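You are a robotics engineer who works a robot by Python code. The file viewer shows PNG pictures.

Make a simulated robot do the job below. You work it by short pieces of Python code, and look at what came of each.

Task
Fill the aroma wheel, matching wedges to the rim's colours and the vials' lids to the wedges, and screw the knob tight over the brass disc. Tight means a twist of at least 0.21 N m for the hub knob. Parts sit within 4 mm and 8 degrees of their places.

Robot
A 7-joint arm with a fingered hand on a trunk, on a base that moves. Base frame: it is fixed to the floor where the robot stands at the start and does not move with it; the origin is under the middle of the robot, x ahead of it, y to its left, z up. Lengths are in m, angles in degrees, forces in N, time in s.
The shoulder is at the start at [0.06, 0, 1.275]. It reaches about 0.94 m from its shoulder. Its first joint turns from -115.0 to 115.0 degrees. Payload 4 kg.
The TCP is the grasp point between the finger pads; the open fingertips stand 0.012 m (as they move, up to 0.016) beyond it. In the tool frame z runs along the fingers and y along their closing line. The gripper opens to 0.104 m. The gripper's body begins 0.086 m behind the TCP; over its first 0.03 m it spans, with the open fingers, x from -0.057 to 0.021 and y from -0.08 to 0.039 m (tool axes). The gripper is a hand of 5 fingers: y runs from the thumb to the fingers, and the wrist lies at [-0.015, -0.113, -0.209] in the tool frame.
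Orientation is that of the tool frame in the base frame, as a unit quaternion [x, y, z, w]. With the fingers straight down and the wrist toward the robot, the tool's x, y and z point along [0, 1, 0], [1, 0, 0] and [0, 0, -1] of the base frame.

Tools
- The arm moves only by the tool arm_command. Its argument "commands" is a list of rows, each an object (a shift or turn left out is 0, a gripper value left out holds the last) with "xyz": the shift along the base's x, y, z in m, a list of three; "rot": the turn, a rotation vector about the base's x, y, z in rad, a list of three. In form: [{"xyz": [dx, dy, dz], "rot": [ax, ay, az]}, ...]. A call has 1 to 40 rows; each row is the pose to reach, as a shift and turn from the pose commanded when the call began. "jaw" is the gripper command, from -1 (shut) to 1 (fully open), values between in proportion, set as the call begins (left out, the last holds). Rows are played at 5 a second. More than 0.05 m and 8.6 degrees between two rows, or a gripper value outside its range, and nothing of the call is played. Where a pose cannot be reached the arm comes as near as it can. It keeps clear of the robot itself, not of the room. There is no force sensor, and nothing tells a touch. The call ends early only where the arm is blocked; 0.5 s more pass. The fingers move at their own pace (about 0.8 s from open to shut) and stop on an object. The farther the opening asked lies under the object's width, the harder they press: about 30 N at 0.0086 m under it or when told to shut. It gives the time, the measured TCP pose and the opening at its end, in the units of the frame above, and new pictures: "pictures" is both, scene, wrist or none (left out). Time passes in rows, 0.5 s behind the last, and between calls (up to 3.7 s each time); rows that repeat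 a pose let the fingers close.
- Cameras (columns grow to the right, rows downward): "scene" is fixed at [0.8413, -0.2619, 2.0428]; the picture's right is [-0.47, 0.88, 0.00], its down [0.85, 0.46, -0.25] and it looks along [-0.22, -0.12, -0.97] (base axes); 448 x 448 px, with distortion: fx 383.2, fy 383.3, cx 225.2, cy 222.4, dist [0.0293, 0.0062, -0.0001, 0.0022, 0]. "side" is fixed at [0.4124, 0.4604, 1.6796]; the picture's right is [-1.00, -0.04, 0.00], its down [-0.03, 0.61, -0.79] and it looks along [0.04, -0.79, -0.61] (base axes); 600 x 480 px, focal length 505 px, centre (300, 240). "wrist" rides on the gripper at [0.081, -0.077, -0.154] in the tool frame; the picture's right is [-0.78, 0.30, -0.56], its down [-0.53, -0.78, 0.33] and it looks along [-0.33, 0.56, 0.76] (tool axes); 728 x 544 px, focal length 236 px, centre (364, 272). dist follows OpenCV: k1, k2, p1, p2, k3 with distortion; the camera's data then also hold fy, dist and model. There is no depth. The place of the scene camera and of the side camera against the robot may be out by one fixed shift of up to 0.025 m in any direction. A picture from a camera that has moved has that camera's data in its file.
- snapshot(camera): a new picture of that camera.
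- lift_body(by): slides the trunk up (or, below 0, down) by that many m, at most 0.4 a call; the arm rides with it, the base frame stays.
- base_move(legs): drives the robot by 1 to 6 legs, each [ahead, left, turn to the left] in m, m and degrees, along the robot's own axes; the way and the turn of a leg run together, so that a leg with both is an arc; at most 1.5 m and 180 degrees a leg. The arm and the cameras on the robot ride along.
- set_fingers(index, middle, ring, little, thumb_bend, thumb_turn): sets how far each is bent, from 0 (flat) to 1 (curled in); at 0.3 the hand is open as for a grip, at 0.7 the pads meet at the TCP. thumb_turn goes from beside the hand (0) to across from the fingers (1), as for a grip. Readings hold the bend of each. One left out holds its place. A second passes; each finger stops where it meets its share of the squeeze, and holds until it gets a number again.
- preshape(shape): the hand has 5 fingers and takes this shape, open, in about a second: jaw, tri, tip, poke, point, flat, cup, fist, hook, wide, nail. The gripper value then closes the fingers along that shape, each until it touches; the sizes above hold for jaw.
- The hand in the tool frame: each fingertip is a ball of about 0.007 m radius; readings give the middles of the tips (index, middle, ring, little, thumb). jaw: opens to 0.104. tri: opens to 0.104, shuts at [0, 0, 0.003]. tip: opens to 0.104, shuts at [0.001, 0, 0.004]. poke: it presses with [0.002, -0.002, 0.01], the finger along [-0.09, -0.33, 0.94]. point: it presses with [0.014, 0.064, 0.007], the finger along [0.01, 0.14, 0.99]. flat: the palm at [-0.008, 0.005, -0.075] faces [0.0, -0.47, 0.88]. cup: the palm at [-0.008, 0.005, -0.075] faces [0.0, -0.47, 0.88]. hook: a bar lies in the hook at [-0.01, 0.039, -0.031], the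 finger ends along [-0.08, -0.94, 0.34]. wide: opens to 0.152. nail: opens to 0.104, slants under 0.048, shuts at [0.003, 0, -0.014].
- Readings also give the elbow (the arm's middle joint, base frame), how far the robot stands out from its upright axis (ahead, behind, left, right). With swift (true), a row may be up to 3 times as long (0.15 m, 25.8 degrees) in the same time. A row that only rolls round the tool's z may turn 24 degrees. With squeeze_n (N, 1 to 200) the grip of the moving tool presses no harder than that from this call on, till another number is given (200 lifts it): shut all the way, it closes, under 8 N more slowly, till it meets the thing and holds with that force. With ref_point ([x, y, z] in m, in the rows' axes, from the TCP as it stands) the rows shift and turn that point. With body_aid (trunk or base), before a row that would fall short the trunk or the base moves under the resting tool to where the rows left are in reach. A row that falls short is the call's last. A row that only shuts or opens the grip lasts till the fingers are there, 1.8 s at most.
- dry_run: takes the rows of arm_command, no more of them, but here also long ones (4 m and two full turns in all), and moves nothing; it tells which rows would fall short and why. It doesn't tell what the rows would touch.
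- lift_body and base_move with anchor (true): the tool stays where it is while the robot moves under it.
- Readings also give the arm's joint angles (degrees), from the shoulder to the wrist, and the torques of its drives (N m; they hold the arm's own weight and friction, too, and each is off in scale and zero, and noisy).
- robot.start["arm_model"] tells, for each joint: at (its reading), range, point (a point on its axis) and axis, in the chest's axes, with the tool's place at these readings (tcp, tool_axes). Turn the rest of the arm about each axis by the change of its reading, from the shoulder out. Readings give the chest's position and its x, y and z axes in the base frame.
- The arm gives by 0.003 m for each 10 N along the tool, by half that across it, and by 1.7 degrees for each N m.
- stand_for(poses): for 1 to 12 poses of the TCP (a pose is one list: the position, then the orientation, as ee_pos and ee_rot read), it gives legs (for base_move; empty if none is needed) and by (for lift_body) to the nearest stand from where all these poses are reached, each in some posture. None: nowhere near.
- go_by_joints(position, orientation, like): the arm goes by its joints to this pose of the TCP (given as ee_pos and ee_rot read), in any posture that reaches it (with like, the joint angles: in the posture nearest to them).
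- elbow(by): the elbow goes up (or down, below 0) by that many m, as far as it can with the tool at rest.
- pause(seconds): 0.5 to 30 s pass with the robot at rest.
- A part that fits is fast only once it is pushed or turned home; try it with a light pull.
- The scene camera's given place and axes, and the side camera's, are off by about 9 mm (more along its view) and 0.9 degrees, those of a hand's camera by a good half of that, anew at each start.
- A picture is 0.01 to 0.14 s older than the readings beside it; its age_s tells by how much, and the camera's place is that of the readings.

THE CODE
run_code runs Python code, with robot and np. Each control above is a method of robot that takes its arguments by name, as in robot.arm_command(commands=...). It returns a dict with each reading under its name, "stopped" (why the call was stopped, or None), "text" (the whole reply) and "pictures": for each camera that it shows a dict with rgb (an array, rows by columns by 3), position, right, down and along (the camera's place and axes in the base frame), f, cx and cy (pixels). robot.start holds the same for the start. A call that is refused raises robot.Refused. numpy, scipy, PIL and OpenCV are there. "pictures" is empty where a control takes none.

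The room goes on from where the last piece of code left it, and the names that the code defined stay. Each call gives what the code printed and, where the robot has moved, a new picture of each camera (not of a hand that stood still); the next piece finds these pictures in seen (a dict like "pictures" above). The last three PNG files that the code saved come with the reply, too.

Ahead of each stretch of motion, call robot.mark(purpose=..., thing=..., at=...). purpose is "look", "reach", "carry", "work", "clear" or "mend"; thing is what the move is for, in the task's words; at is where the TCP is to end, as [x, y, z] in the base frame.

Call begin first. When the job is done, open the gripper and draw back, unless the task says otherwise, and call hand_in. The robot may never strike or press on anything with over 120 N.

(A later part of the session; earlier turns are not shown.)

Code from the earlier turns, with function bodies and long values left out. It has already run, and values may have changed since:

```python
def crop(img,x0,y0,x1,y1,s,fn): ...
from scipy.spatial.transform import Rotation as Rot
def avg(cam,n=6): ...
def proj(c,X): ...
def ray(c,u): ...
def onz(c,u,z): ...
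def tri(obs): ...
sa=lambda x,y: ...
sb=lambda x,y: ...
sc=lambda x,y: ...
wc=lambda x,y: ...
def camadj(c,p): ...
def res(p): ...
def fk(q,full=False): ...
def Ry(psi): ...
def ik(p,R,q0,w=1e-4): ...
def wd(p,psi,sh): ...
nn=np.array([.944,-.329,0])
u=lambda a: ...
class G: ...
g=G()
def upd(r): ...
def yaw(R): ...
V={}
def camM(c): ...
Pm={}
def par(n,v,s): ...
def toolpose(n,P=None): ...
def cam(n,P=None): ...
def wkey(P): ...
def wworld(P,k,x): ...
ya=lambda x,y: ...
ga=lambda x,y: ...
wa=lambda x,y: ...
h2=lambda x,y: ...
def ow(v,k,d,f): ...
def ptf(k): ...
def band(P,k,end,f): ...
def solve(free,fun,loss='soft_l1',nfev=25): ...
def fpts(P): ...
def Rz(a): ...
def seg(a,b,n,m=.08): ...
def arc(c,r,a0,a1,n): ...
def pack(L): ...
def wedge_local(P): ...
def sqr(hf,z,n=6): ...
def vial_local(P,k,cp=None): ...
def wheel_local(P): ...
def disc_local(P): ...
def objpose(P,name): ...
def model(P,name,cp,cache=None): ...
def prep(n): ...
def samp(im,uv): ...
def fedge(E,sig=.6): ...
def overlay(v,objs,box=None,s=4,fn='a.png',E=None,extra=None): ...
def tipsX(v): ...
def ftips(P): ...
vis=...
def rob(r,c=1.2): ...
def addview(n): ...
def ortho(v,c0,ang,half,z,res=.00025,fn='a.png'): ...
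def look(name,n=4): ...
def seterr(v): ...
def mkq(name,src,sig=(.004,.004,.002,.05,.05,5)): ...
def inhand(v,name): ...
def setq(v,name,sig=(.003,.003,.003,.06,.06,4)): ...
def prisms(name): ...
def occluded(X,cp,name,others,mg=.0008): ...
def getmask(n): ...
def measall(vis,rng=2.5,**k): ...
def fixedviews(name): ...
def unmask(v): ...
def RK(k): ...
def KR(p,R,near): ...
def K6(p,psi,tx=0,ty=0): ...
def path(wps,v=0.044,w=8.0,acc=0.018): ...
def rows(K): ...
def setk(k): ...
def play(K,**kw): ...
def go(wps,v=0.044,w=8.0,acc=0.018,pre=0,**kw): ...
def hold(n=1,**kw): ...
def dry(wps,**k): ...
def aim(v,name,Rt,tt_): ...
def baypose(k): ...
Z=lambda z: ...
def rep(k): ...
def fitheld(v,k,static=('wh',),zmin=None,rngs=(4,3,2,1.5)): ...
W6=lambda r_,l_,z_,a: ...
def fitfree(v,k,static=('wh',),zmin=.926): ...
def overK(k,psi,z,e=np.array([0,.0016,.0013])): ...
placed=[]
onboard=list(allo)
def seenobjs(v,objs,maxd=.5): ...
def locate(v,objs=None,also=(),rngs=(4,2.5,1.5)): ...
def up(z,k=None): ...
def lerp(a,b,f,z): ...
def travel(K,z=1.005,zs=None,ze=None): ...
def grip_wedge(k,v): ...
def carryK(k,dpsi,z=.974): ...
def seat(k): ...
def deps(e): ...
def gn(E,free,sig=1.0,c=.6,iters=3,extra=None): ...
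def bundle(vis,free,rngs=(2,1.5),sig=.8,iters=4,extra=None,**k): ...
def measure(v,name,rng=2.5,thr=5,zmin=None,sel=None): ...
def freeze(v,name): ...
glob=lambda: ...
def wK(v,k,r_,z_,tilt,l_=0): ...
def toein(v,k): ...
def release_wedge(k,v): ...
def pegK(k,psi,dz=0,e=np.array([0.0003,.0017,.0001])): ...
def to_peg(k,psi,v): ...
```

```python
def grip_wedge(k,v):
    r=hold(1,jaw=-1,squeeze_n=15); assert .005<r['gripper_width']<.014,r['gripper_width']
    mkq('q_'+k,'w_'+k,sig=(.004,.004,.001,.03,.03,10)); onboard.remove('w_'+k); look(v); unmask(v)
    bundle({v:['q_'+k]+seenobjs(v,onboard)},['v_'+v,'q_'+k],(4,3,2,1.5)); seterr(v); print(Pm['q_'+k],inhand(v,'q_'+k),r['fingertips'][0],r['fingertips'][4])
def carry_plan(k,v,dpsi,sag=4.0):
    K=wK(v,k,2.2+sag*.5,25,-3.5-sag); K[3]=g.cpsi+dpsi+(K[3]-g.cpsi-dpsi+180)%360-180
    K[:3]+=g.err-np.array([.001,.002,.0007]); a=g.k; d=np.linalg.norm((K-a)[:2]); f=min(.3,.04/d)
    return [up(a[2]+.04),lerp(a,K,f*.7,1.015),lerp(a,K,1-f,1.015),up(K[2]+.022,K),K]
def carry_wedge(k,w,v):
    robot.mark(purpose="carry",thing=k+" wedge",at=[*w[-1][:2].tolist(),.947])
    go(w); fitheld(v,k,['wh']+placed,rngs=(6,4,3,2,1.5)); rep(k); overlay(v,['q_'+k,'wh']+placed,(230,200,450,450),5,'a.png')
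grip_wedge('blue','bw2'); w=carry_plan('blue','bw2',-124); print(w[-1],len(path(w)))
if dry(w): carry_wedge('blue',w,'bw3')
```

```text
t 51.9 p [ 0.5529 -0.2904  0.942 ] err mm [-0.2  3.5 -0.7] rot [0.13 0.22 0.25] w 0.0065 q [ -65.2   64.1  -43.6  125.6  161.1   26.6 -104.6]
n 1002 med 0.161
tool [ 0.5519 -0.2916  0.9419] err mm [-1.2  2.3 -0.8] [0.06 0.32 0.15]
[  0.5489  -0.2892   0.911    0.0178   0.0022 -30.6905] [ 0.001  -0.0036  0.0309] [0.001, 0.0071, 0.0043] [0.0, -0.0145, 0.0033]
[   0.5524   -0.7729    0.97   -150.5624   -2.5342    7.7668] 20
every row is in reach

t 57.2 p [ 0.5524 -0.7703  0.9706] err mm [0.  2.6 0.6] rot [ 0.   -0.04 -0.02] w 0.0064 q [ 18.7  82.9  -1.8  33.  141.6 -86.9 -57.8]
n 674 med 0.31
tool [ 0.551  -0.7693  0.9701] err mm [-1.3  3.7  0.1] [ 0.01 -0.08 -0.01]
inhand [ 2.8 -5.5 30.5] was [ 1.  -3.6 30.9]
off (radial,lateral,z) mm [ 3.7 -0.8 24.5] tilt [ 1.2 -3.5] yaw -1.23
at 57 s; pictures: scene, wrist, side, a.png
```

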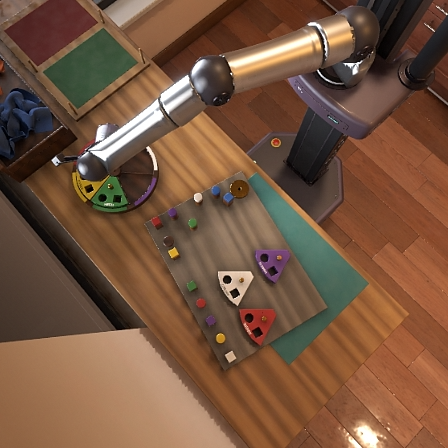

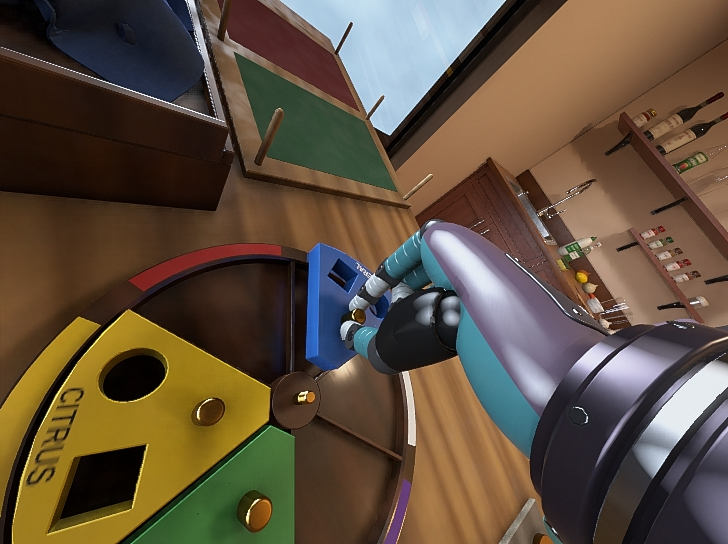

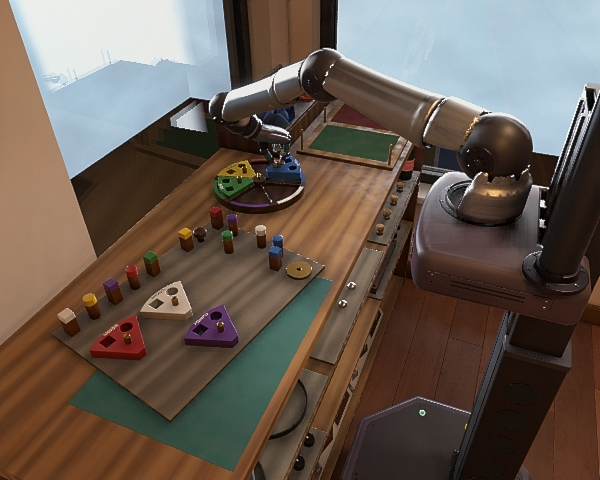

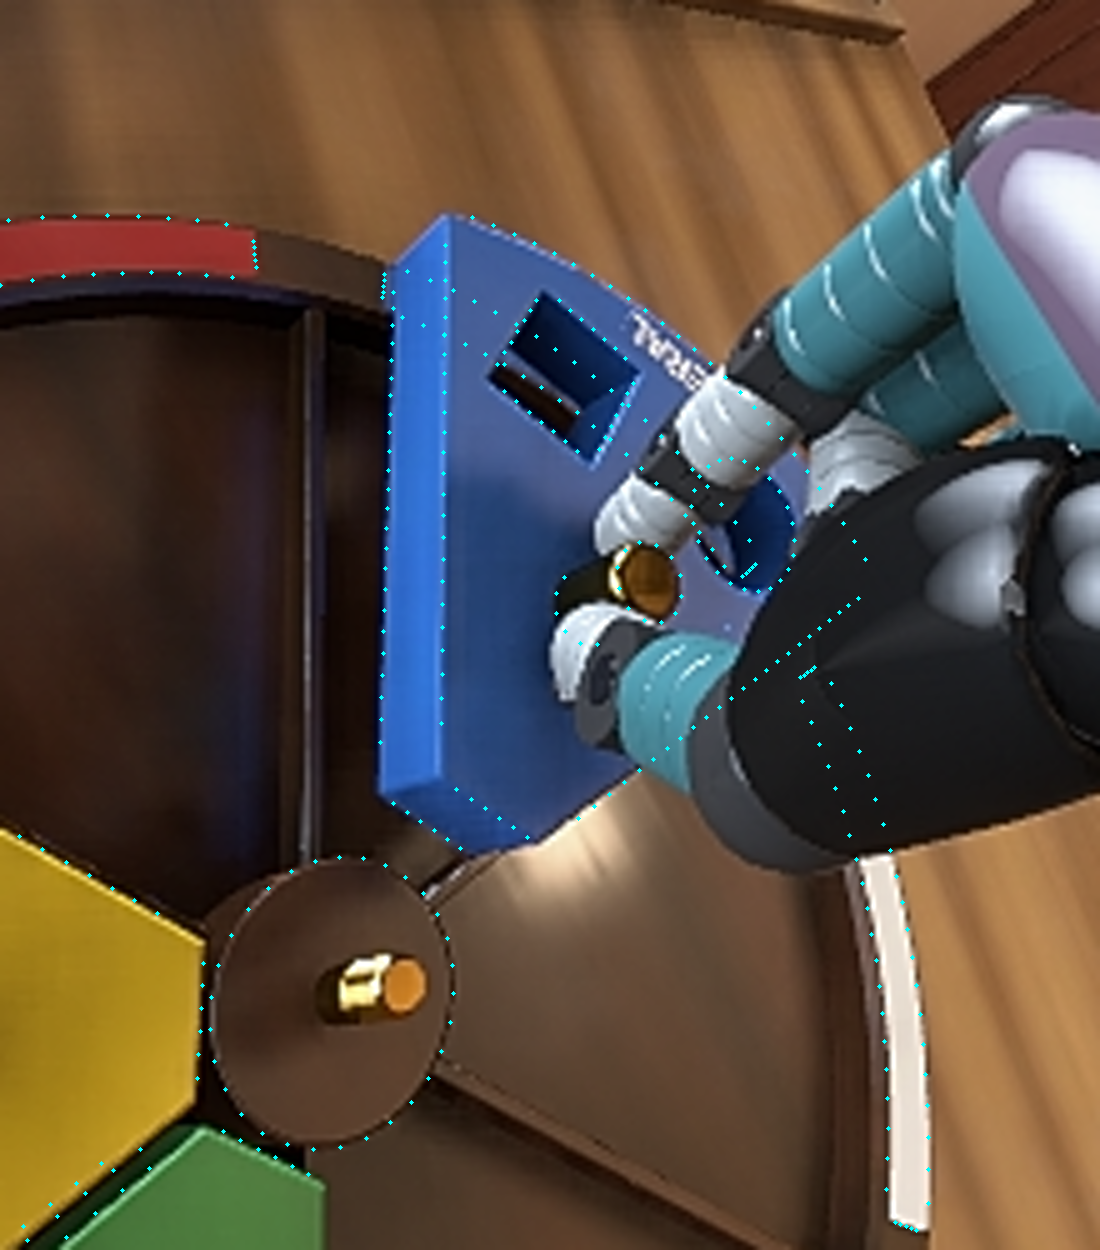

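```python
print(placed,Pm['W_green'],onboard)
vis['bw3']=[freeze('bw3','q_blue'),'wh']+placed
vis['Dbw3']=['q_blue_bw3']+placed+['wh']
sd=bundle(vis,glob(),(3,2,1.5),sig=1.0,iters=3)
for n in ['he','wd','wh','wb','hub','zf','zb','v_bw3','q_blue_bw3']+placed: print(n,Pm[n],sd[n])
overlay('bw3',vis['bw3'],(0,200,450,544),3,'a.png',E=g.E)
```

```text
['W_yellow', 'W_green'] [ 0.659  -0.7255 23.3757] ['w_purple', 'w_white', 'w_red', 'p_redsq', 'p_purR', 'p_grnR', 'p_whR', 'p_bluR', 'p_blusq', 'p_yelsq', 'p_grnsq', 'p_redR', 'p_pursq', 'p_yelR', 'p_whsq', 'p_disc']
n 13241 med 0.182
he [-0.0047  0.0027  0.0028 -0.003  -0.0074  0.0097] [0.0003 0.0003 0.0006 0.0007 0.0006 0.0007]
wd [0.1149 0.0023 0.0206 0.0194 0.0561 0.0061 0.0167 0.0901 0.0219 0.0125 0.0116] [0.     0.     0.0001 0.0001 0.0001 0.0001 0.0001 0.0001 0.     0.     0.    ]
wh [  0.608   -0.7479 -36.2317   0.9247] [0.0002 0.0003 0.0495 0.0007]
wb [ 0.1183  0.1293 24.0461] [0.0001 0.0001 0.0272]
hub [0.018 0.932 0.003 0.95 ] [0.0001 0.0007 0.003  0.02  ]
zf [0.9136] [0.0007]
zb [0.9098] [0.0007]
v_bw3 [ 0.0003  0.0004 -0.0004  0.0002  0.0001 -0.0003] [0.0004 0.0004 0.0002 0.0013 0.0014 0.001 ]
q_blue_bw3 [   0.553    -0.7712    0.9384   -0.0411    0.045  -157.6578] [0.0004 0.0003 0.0007 0.0083 0.0075 0.3589]
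W_yellow [  0.6525  -0.7802 -36.7044] [0.0003 0.0003 0.1111]
W_green [ 0.659 -0.726 23.817] [0.0003 0.0003 0.2315]
at 57 s; pictures: a.png
```

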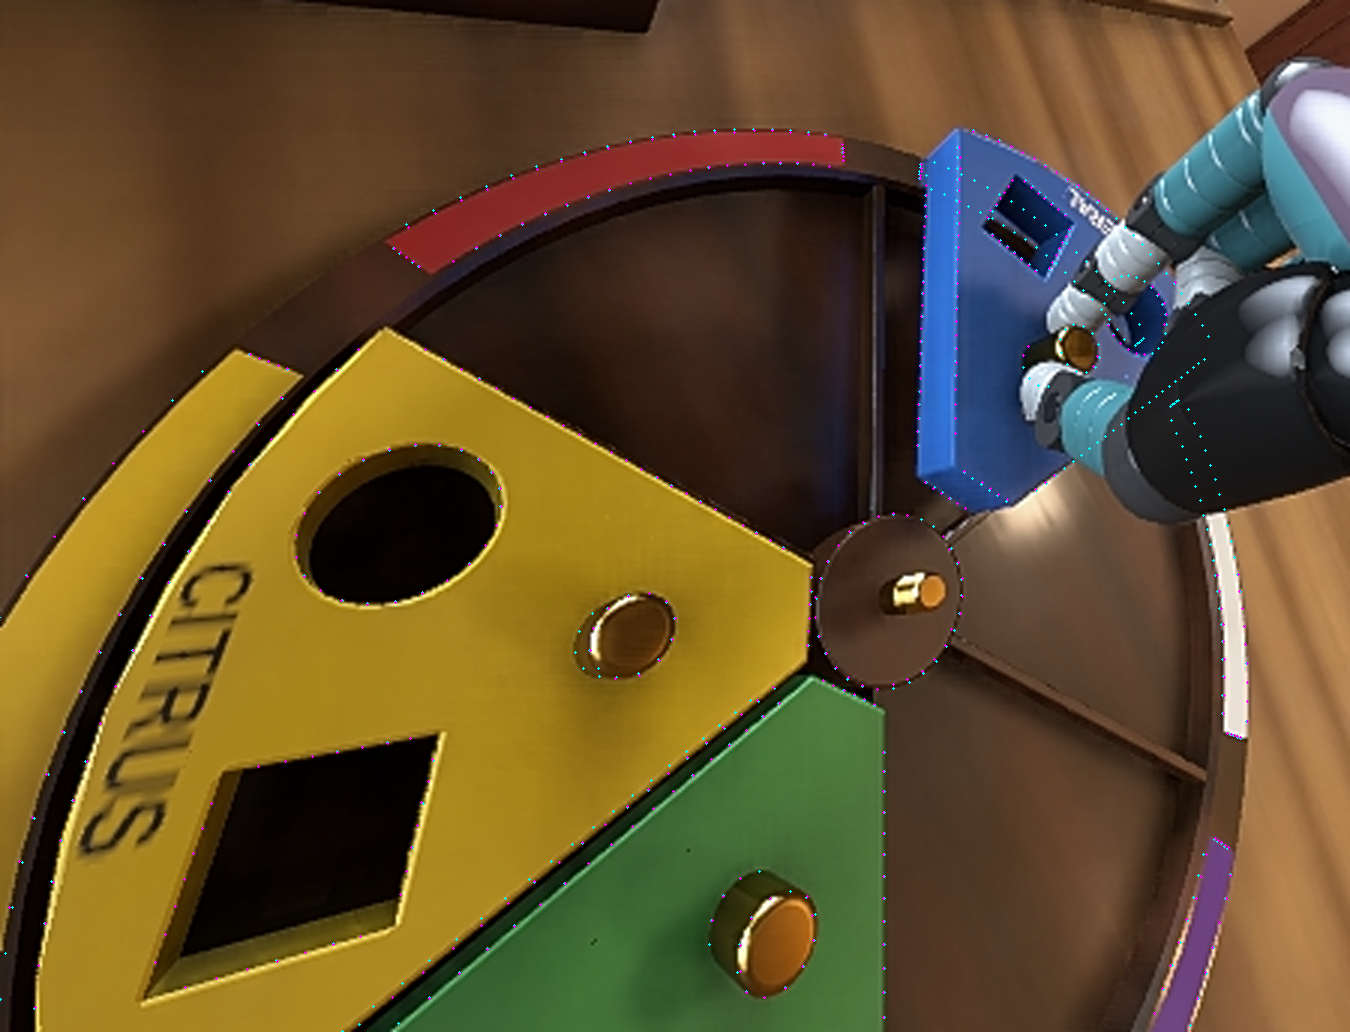

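```python
def toein(v,k):
    return go([wK(v,k,2.2,16,-4),wK(v,k,2.0,8.4,-4),wK(v,k,-.3,6.6,-3.5),wK(v,k,-.3,1.0,-.3)],acc=.005,v=.008,w=2.5)
Pm['q_blue']=Pm['q_blue_bw3'].copy(); inhand('bw3','q_blue'); rep('blue')
r=toein('bw3','blue')
fitheld('bw5','blue',['wh']+placed,zmin=.925); rep('blue')
overlay('bw5',['q_blue'],(230,200,450,450),5,'a.png')
```

```text
off (radial,lateral,z) mm [ 3.6 -0.8 24.9] tilt [ 1.1 -3.3] yaw -1.43
t 58.8 p [ 0.5552 -0.7712  0.948 ] err mm [0.2 2.2 1.9] rot [-0.15  0.02  0.01] w 0.0064 q [ 19.8  84.5  -0.1  32.6 141.8 -83.9 -58.9]
n 493 med 0.213
tool [ 0.5546 -0.7703  0.9464] err mm [-0.5  3.1  0.4] [-0.03  0.09 -0.06]
inhand [ 2.3 -5.2 31.5] was [ 2.3 -5.4 31.1]
off (radial,lateral,z) mm [-0.7 -0.4  1. ] tilt [ 0.8 -0.6] yaw 0.92
at 59 s; pictures: scene, wrist, side, a.png
```

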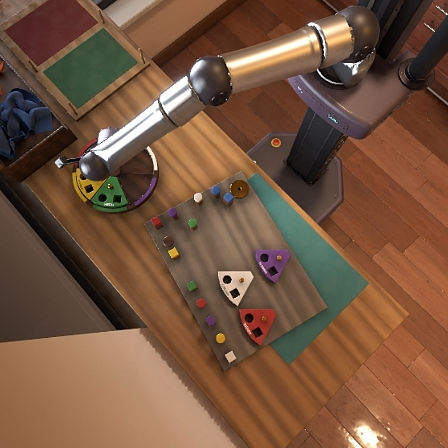

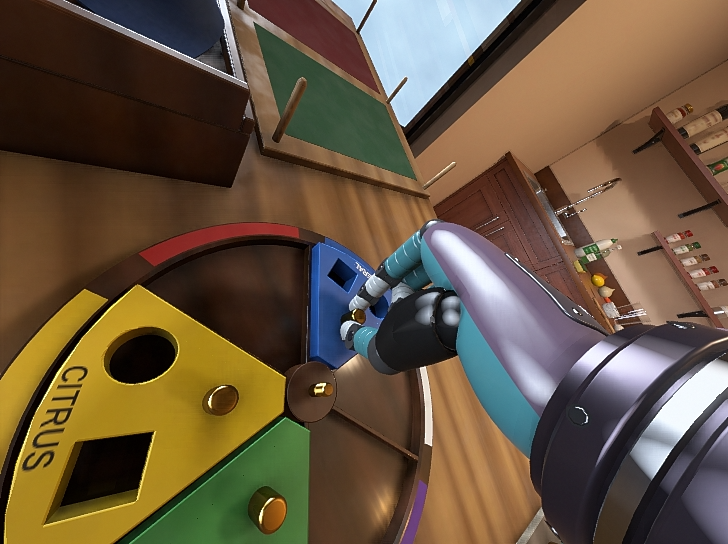

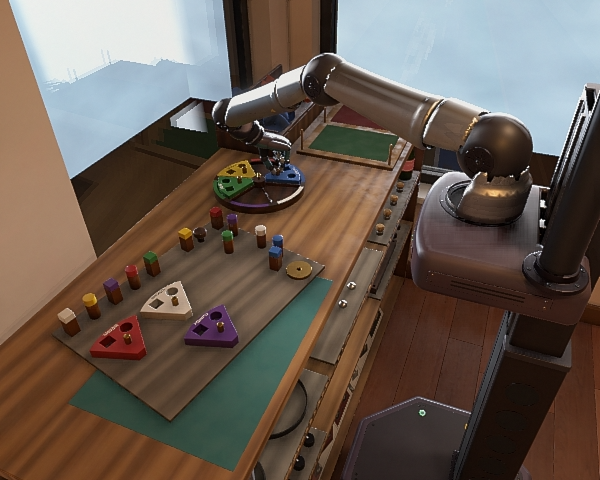

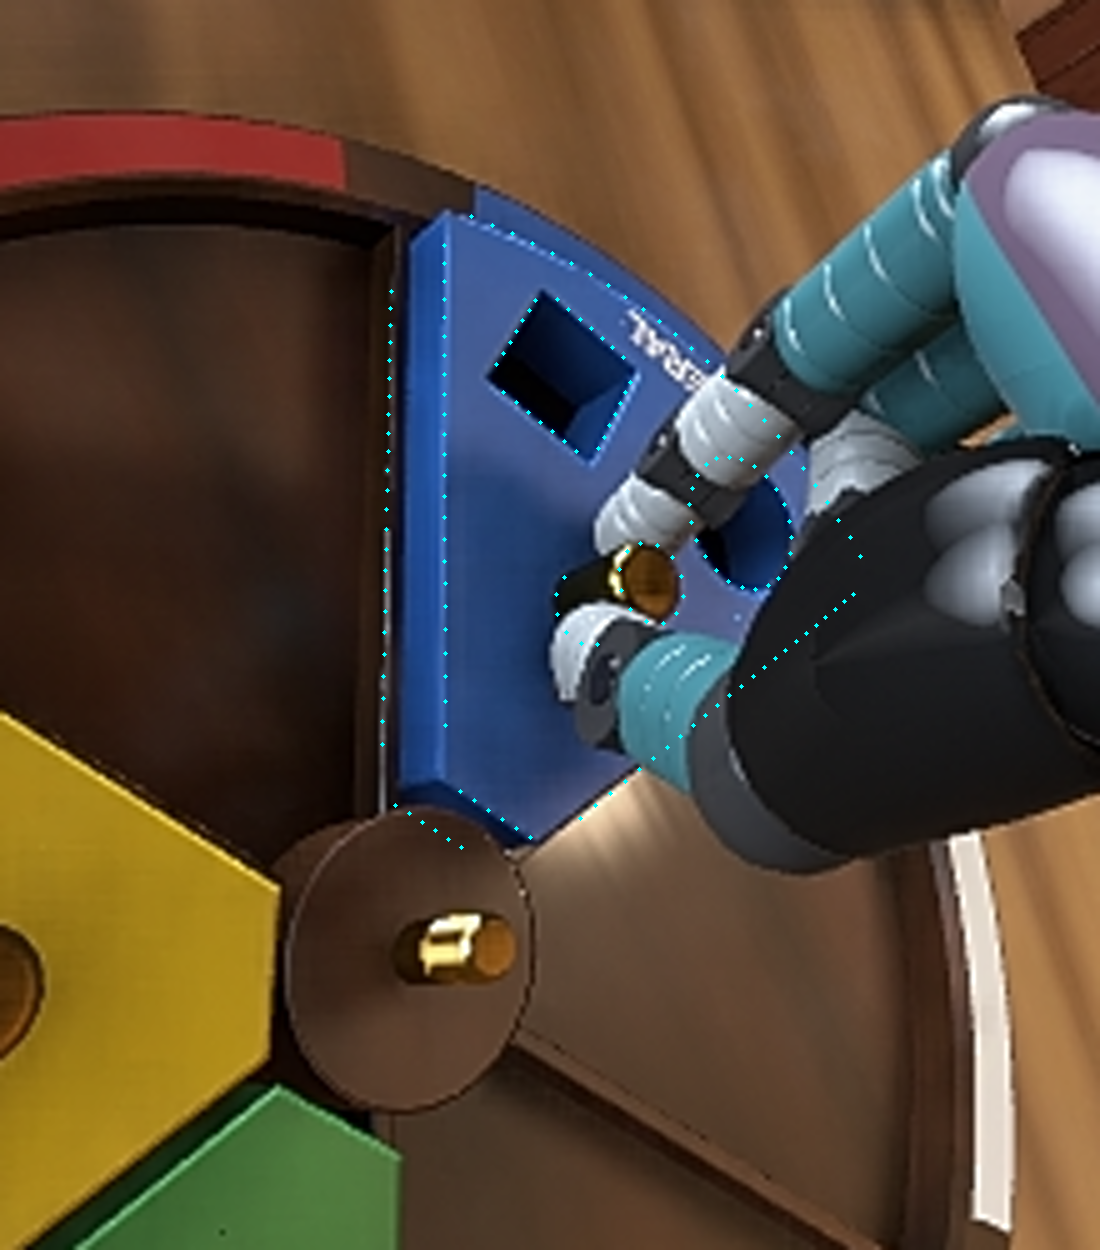

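```python
release_wedge('blue','bw6')
def dryseq(Ks):
    t=robot.dry_run(commands=rows(Ks))['text'].split('fingertips at')[0].strip(); print(t); return 'every row is in reach' in t
def testpp(K1,K2,z=1.015):
    a=g.k; L=[up(z)]+[lerp(a,K1,f,z) for f in(.33,.66,1)]+[K1]+[lerp(K1,K2,f,z) for f in(0,.2,.4,.6,.8,1)]+[K2]
    print(wd(K1[:3],K1[3],np.array([.149,-.284,1.275])).round(3),wd(K2[:3],K2[3],np.array([.149,-.284,1.275])).round(3),end=' '); return dryseq(L)
for p1 in(-100,-110,-120):
    testpp(pegK('white',p1),overK('white',p1+176,.947))
```

```text
t 60.3 p [ 0.5551 -0.771   0.9483] err mm [0.1 2.4 2.2] rot [-0.1   0.11 -0.09] w 0.0298 q [ 19.8  84.4   0.   32.7 141.8 -83.9 -58.9]
n 493 med 0.207
tool [ 0.5544 -0.7701  0.9467] err mm [-0.6  3.3  0.7] [ 0.04  0.07 -0.03]
off (radial,lateral,z) mm [-0.9 -0.4  0.3] tilt [1.4 0.4] yaw 1.1
0.607 0.688 every row is in reach
0.625 0.673 would fall short: row 11, 12 (row 11: joint 6 at its end (1 is at the shoulder); short by 0.03 m and 97.0 degrees; another posture of the arm reaches the last pose; with body_aid the robot looks for a place from which the rows are in reach)
0.642 0.657 would fall short: row 11, 12 (row 11: joint 6 at its end (1 is at the shoulder); short by 0.033 m and 111.0 degrees; another posture of the arm reaches the last pose; with body_aid the robot looks for a place from which the rows are in reach)
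at 60 s; pictures: scene, wrist, side
```

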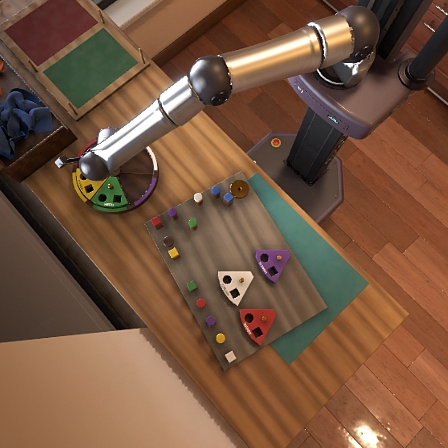

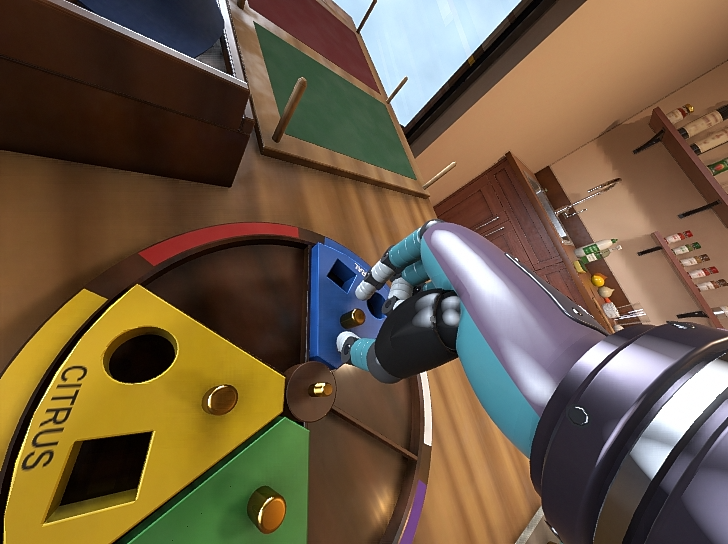

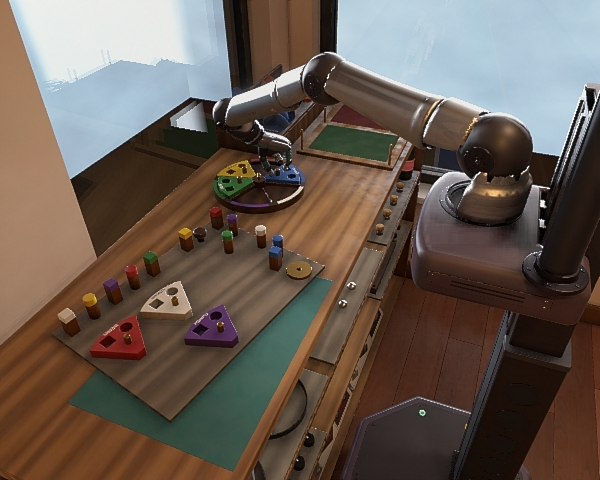

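```python
def testpp(K1,K2,z=1.015,bow=0,n=10):
    a=g.k; L=[up(z)]+[lerp(a,K1,f,z) for f in(.25,.5,.75,1)]+[K1]
    for f in np.linspace(0,1,n):
        k=lerp(K1,K2,f,z); k[:3]-=nn*bow*np.sin(np.pi*f); L.append(k)
    L+=[K2]
    print(K1[3],bow,wd(K1[:3],K1[3],np.array([.149,-.284,1.275])).round(3),wd(K2[:3],K2[3],np.array([.149,-.284,1.275])).round(3),end=' '); return dryseq(L)
for p1 in(-105,-112,-120):
  for bow in (0,.04,.08):
    K2=overK('white',p1+176,.947); K2[4:]=np.degrees(Rz(144)@[0,-.13,0])[:2]
    testpp(pegK('white',p1),K2,bow=bow)
```

```text
-105.0 0 0.617 0.681 would fall short: row 14, 15, 16, 17 (row 14: joint 6, 7 at its end (1 is at the shoulder); short by 0.02 m and 124.0 degrees; the last pose is in reach with the trunk moved by -0.05 m; with body_aid the robot looks for a place from which the rows are in reach)
-105.0 0.04 0.617 0.681 would fall short: row 17 (row 17: joint 4 at its end (1 is at the shoulder); short by 0.012 m and 0.0 degrees; the last pose is in reach with the trunk moved by -0.05 m; with body_aid the robot looks for a place from which the rows are in reach)
-105.0 0.08 0.617 0.681 would fall short: row 17 (row 17: joint 4 at its end (1 is at the shoulder); short by 0.012 m and 0.0 degrees; the last pose is in reach with the trunk moved by -0.05 m; with body_aid the robot looks for a place from which the rows are in reach)
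-112.0 0 0.629 0.67 would fall short: row 15, 16, 17 (row 15: joint 6 at its end (1 is at the shoulder); short by 0.02 m and 122.0 degrees; another posture of the arm reaches the last pose; with body_aid the robot looks for a place from which the rows are in reach)
-112.0 0.04 0.629 0.67 would fall short: row 15, 16, 17 (row 15: joint 6 at its end (1 is at the shoulder); short by 0.018 m and 108.0 degrees; another posture of the arm reaches the last pose; with body_aid the robot looks for a place from which the rows are in reach)
-112.0 0.08 0.629 0.67 every row is in reach
-120.0 0 0.642 0.657 would fall short: row 15, 16, 17 (row 15: joint 6 at its end (1 is at the shoulder); short by 0.021 m and 128.0 degrees; another posture of the arm reaches the last pose; with body_aid the robot looks for a place from which the rows are in reach)
-120.0 0.04 0.642 0.657 would fall short: row 15, 16, 17 (row 15: joint 6, 7 at its end (1 is at the shoulder); short by 0.02 m and 114.0 degrees; another posture of the arm reaches the last pose; with body_aid the robot looks for a place from which the rows are in reach)
-120.0 0.08 0.642 0.657 every row is in reach
at 60 s; pictures: scene, wrist, side
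```

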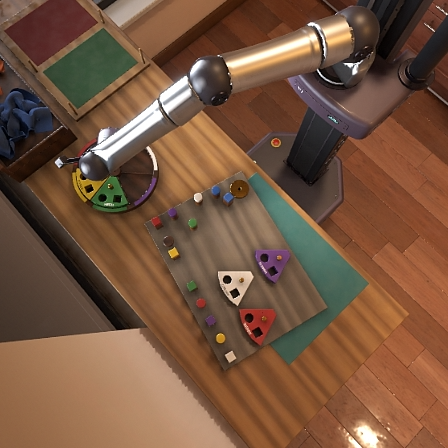

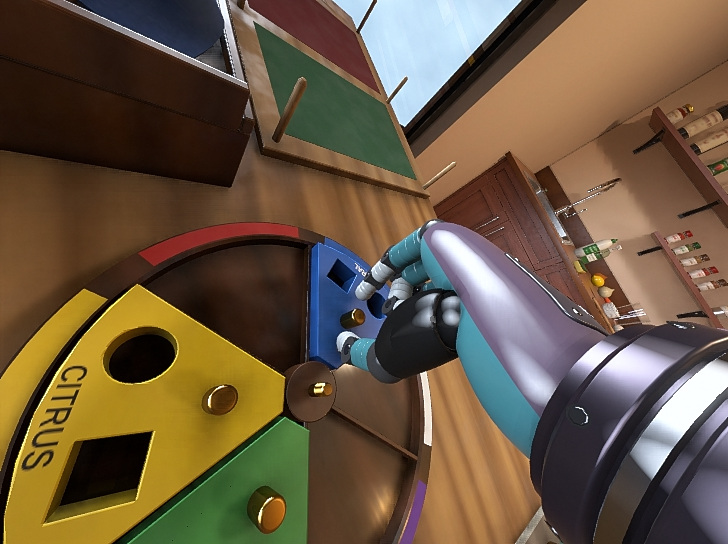

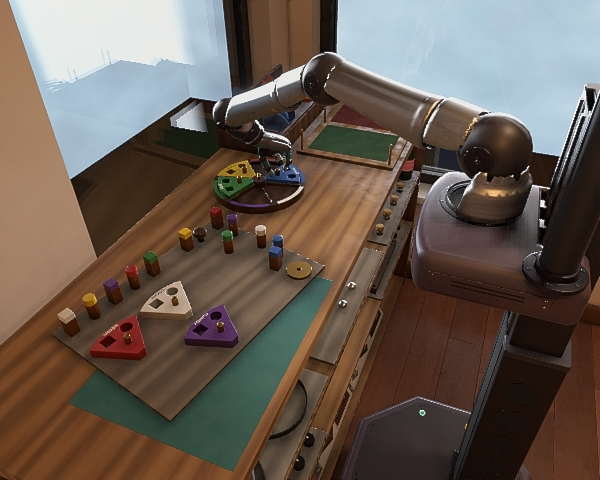

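```python
to_peg('white',-116,'ww1')
```

```text
every row is in reach

t 64.8 p [ 0.7235 -0.2566  0.9435] err mm [1.6 1.3 1.4] rot [ 0.16  0.2  -0.13] w 0.0293 q [-25.3  77.1  14.4  49.3 138.  -84.1 -35.2]
n 891 med 0.188
tool [ 0.7209 -0.2554  0.9435] err mm [-0.9  2.4  1.4] [ 0.11  0.19 -0.01]
dv [-1.9874  1.1236 -0.5042]
peg in tool [ 2.0345 -0.8872  1.2943]
at 65 s; pictures: scene, wrist, side, a.png
```

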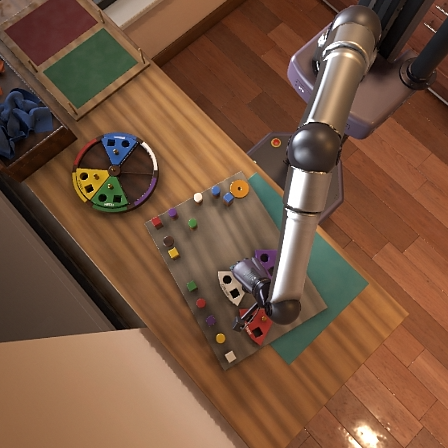

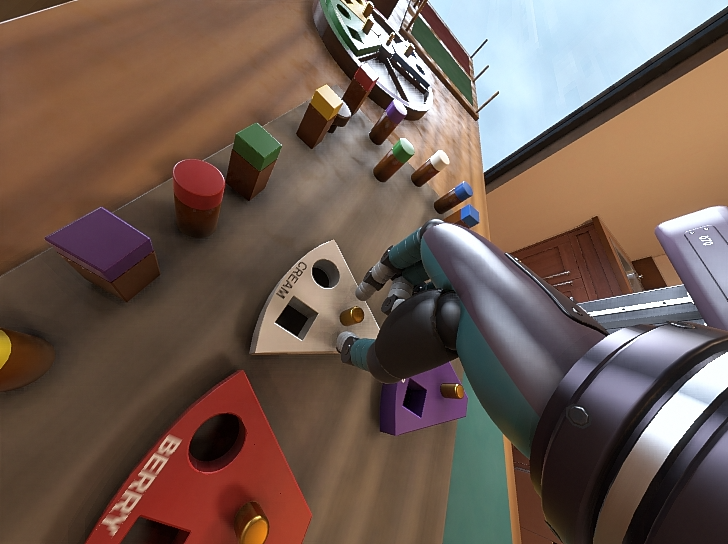

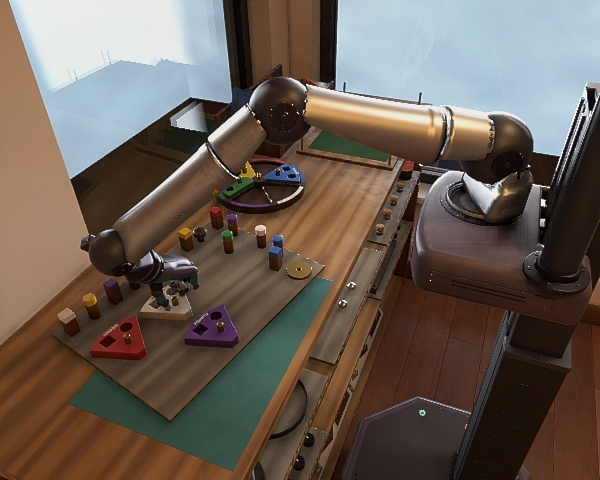

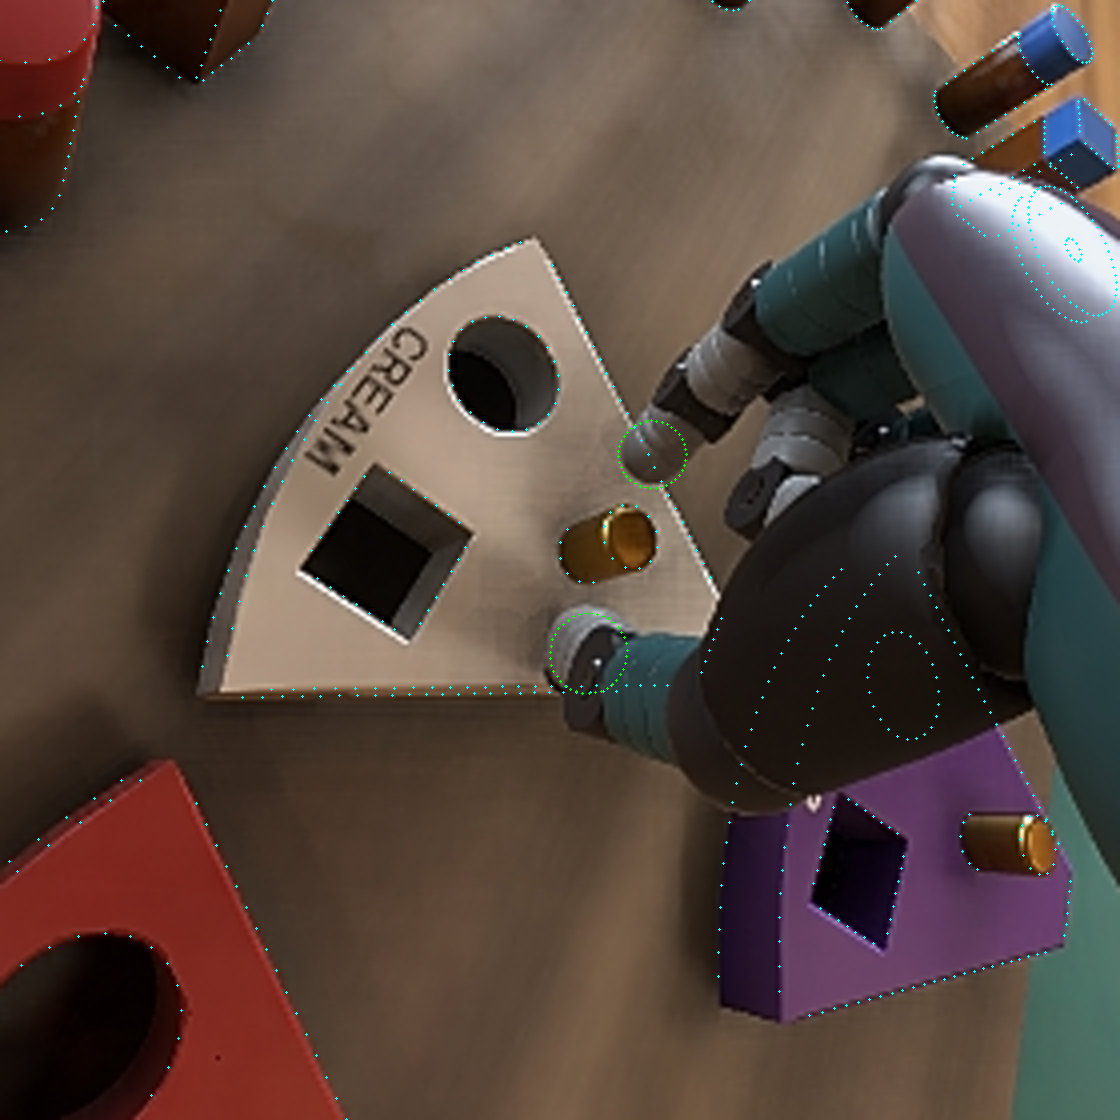

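```python
sd=bundle(vis,glob(),(2.5,1.5),sig=1.0,iters=3)
for n in ['he','wd','wh','zf','zb','v_ww1']+placed: print(n,Pm[n],sd[n])
for v in vis:
    if 'cp' in V[v]: print(v,round(V[v]['cpsi']),((toolpose(v)[0]-V[v]['cp'])*1e3).round(1),((toolpose(v)[0]-V[v]['p'])*1e3).round(1),(Pm['v_'+v][:3]*1e3).round(1))
p,R=toolpose('ww1'); g.off=R.T@(np.r_[Pm['w_white'][:2],Pm['zb']+Pm['wd'][3]+.013]-p)*1e3; print(g.off)
def grip_wedge(k,v,tol=1.0):
    d=np.array([g.off[0]-.6,0,g.off[2]]); d[np.abs(d)<tol]=0
    if np.any(d): kk=g.k.copy(); kk[:3]+=g.cR@d*1e-3; r=play([kk,kk,kk,kk],jaw=-1,squeeze_n=15)
    else: r=hold(1,jaw=-1,squeeze_n=15)
    assert .005<r['gripper_width']<.014,r['gripper_width']
    mkq('q_'+k,'w_'+k,sig=(.004,.004,.001,.03,.03,10)); onboard.remove('w_'+k); look(v); unmask(v)
    bundle({v:['q_'+k]+seenobjs(v,onboard)},['v_'+v,'q_'+k],(4,3,2,1.5)); seterr(v); print(Pm['q_'+k],inhand(v,'q_'+k),r['fingertips'][0],r['fingertips'][4])
grip_wedge('white','ww2')
def bowed(w,bow):
    m=(w[1]+w[2])/2; m[:3]-=nn*bow; return w[:2]+[m]+w[2:]
w=bowed(carry_plan('white','ww2',176),.09); w[-1][2]+=.004; w[-2][2]+=.004; print(w[-1],len(path(w))); dry(w)
```

```text
n 14570 med 0.186
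he [-0.005   0.003   0.0033 -0.003  -0.0075  0.0102] [0.0002 0.0002 0.0006 0.0006 0.0006 0.0007]
wd [0.1149 0.0023 0.0206 0.0193 0.0561 0.0062 0.0167 0.0901 0.022  0.0126 0.0116] [0.     0.     0.0001 0.0001 0.0001 0.     0.0001 0.     0.     0.     0.    ]
wh [  0.6081  -0.7482 -36.266    0.9245] [0.0002 0.0002 0.0457 0.0006]
zf [0.9133] [0.0006]
zb [0.9095] [0.0006]
v_ww1 [-0.0012  0.0007 -0.0004  0.0015  0.0017 -0.0004] [0.0003 0.0003 0.0002 0.0008 0.0009 0.0007]
W_yellow [  0.6526  -0.7805 -36.7526] [0.0002 0.0002 0.0865]
W_green [ 0.6592 -0.7263 23.8134] [0.0002 0.0002 0.1861]
W_blue [   0.5571   -0.7697 -155.6503] [0.0003 0.0003 0.3618]
yw1 -32 [-0.2  1.1  0.2] [-1.3 -0.   0.3] [ 0.3 -0.5  0.6]
yw9 -34 [0.4 2.  1.2] [-0.8  0.1 -0.5] [ 0.2 -0.7 -0.3]
gw1 -32 [0.9 1.7 0. ] [-2.1 -0.3 -1. ] [1.2 0.7 0.7]
gw3 16 [2.4 2.2 0.2] [-0.3 -0.   0.1] [-1.3  0.7 -0.8]
gw6 24 [2.  1.7 0.3] [0.2 0.5 0.8] [0.  0.6 0.6]
bw1 -25 [-0.5  2.3 -0.6] [-0.7 -1.5 -0.2] [-0.4  0.3  1.1]
bw3 -151 [-0.4  2.2  0.1] [-0.4 -0.5 -0.5] [ 0.8  0.1 -0.3]
bw6 -149 [-0.1  3.   0.6] [-0.1  0.6 -1.7] [-0.1 -0.1 -0.7]
ww1 -116 [-0.1  2.   1.5] [-1.8  0.8  0.1] [-1.2  0.7 -0.4]
[ 1.6972 -0.561   1.7242]
t 66.2 p [ 0.7236 -0.2559  0.9423] err mm [0.7 2.5 2. ] rot [ 0.16  0.2  -0.13] w 0.0093 q [-25.2  77.5  14.4  48.8 137.9 -84.2 -35.4]
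n 891 med 0.15
tool [ 0.7232 -0.2574  0.9415] err mm [0.4 1.  1.1] [ 0.11  0.24 -0.06]
[  0.7235  -0.2559   0.9097   0.0003  -0.0024 -31.5161] [-0.0003 -0.0015  0.0318] [0.0026, 0.0084, 0.0045] [-0.0002, -0.0126, 0.0015]
[ 0.5621 -0.7155  0.9732 59.2443  4.443   5.906 ] 27
every row is in reach
at 66 s; pictures: scene, wrist, side
```

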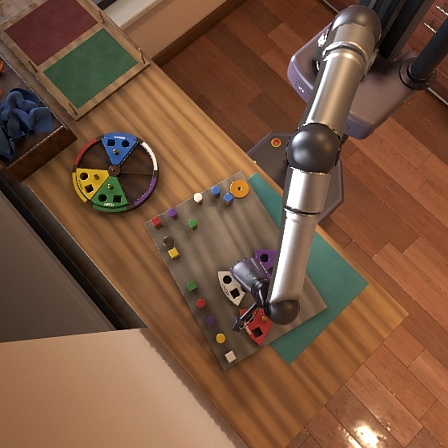

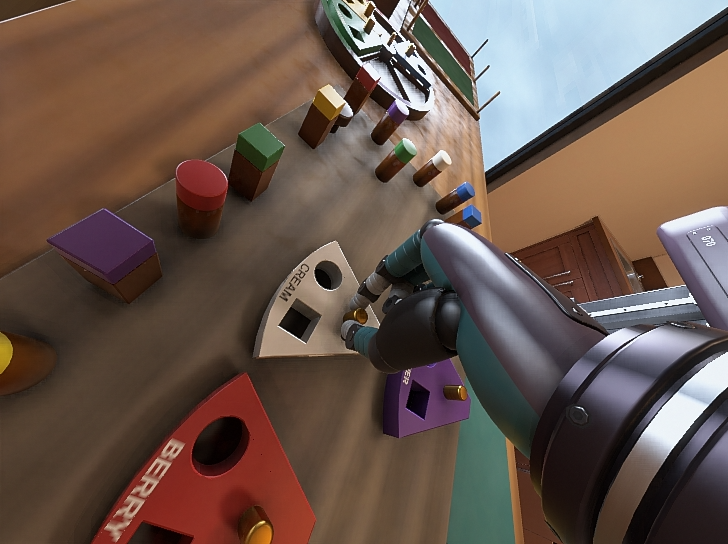

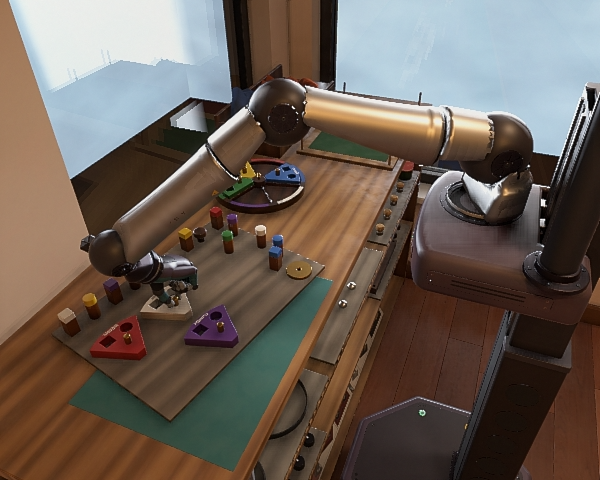

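```python
robot.mark(purpose="carry",thing="white wedge",at=[*w[-1][:2].tolist(),.947])
go(w[:2]); fitheld('ww2b','white',seenobjs('ww2',onboard),rngs=(8,6,4,3,2,1.5)); q=Pm['q_white']; print(q,np.degrees(Rz(q[5]).T@np.r_[q[3:5],0]))
overlay('ww2b',['q_white'],(230,200,450,450),5,'a.png')
```

```text
t 67.9 p [ 0.716  -0.2811  1.017 ] err mm [2.4 3.7 2. ] rot [-0.24 -0.23  0.  ] w 0.0003 q [-22.6  63.9  14.1  63.3 134.5 -79.5 -42.6]
n 923 med 0.221
tool [ 0.7149 -0.2809  1.0154] err mm [1.4 3.8 0.4] [-0.11 -0.18  0.02]
inhand [ -4.7 -10.4  25.7] was [-0.3 -1.5 31.8]
[  0.7132  -0.2696   0.9897   0.0475   0.0363 -32.4735] [1.1819 3.2144 0.    ]
at 68 s; pictures: scene, wrist, side, a.png
```

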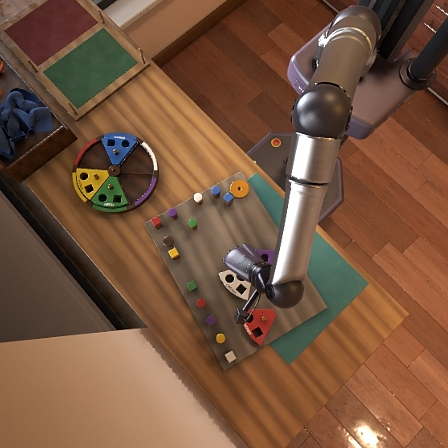

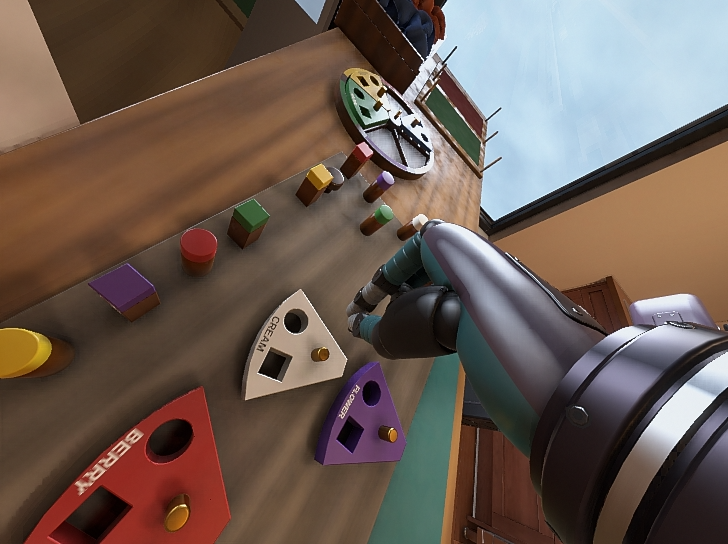

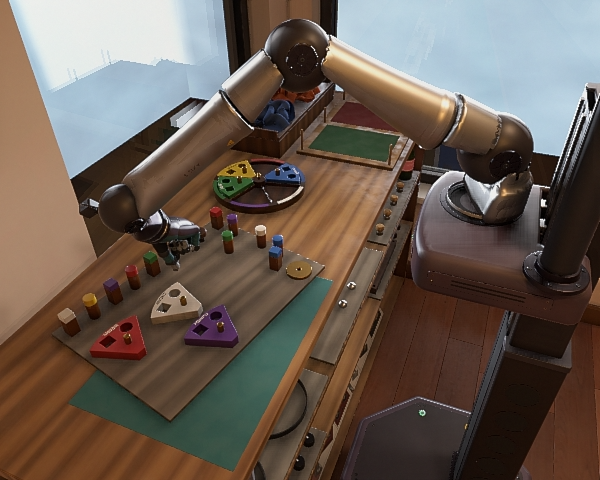

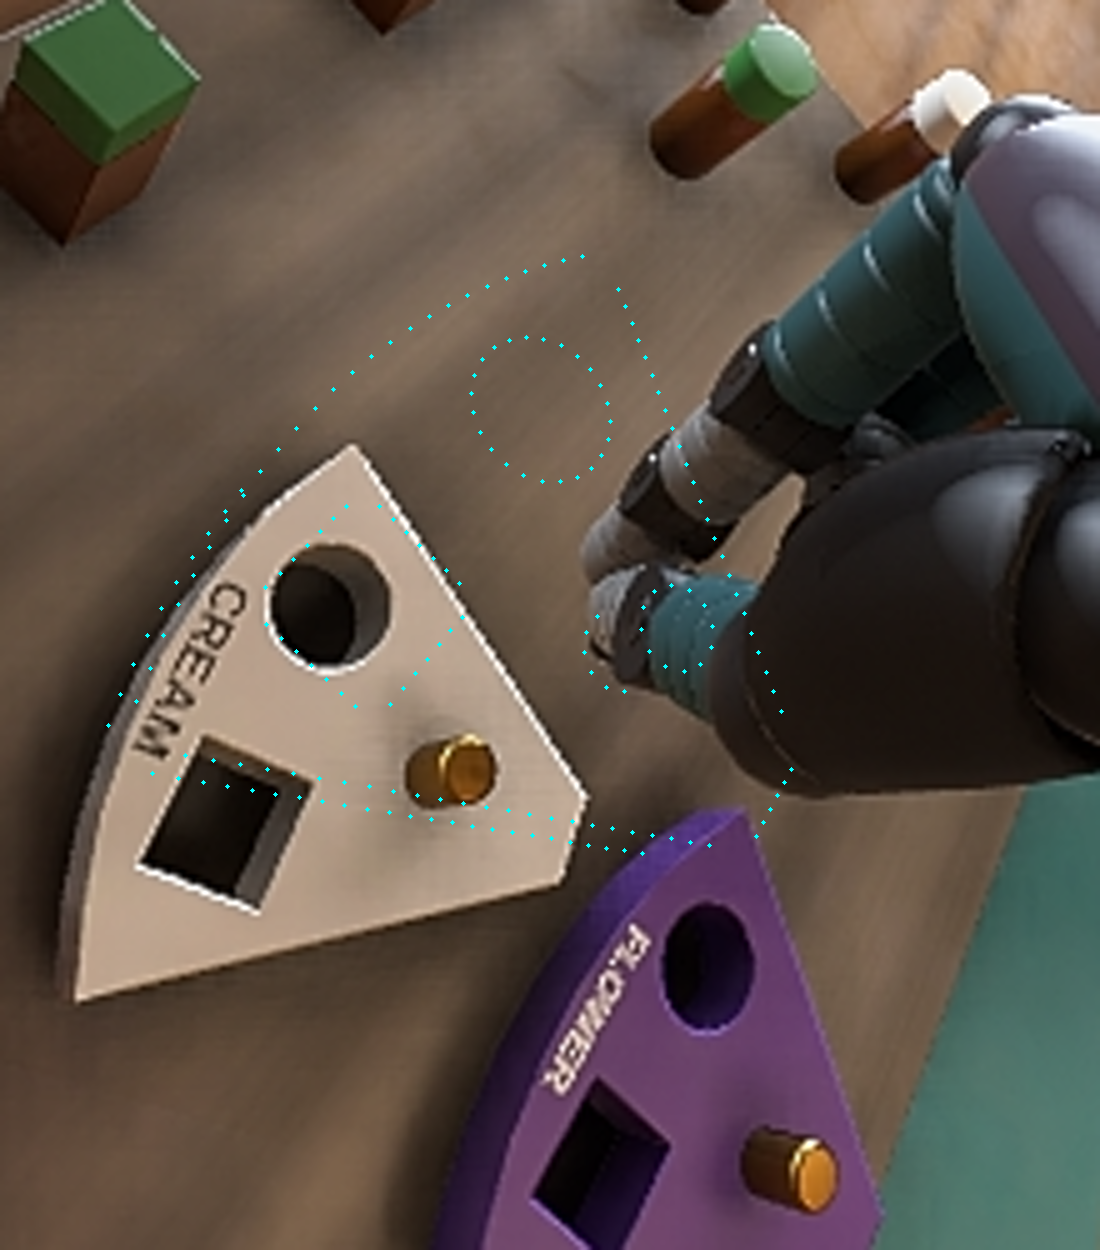

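```python
V['ww2b'].pop('mask',None); c=cam('ww2b'); zt=Pm['zb'][0]+Pm['wd'][3]
f5=lambda x,y:(230+x/5,200+y/5)
A,B=onz(c,f5(352,445),zt),onz(c,f5(78,1001),zt); pk=onz(c,f5(470,770),zt+.0167); d=(A+B)/2-pk
par('w_white',[pk[0],pk[1],np.degrees(np.arctan2(d[1],d[0]))],[.01,.01,10]); 
for v in vis:
    if 'w_white' in vis[v]: vis[v]=[o for o in vis[v] if o!='w_white']; V[v].setdefault('occ',[]).append('w_white_old')
par('w_white_old',[.7225,-.2555,-32.3],1e-6)
onboard.append('w_white'); vis['ww2b']=seenobjs('ww2b',onboard)
bundle({'ww2b':vis['ww2b']},['v_ww2b','w_white'],(3,2,1.5)); print(Pm['w_white']); seterr('ww2b')
overlay('ww2b',vis['ww2b'],(0,130,450,544),3,'a.png')
robot.mark(purpose="mend",thing="white wedge",at=[*Pm['w_white'][:2].tolist(),.942])
r=robot.preshape(shape='tri'); upd(r); print(r['fingertips'],r['bend'],r['gripper_width'])
```

```text
n 915 med 0.165
[  0.7069  -0.2579 -14.5879]
tool [ 0.7149 -0.2809  1.0154] err mm [1.3 3.8 0.4] [-0.11 -0.19  0.02]
[[0.0073, 0.0499, 0.0048], [-0.0099, 0.0505, 0.0042], [-0.0246, -0.0069, -0.0567], [-0.0361, -0.0083, -0.0628], [-0.0006, -0.0573, 0.0024]] [0.35, 0.37, 0.96, 0.97, 0.32, 0.98] 0.0943
at 69 s; pictures: scene, wrist, side, a.png
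```

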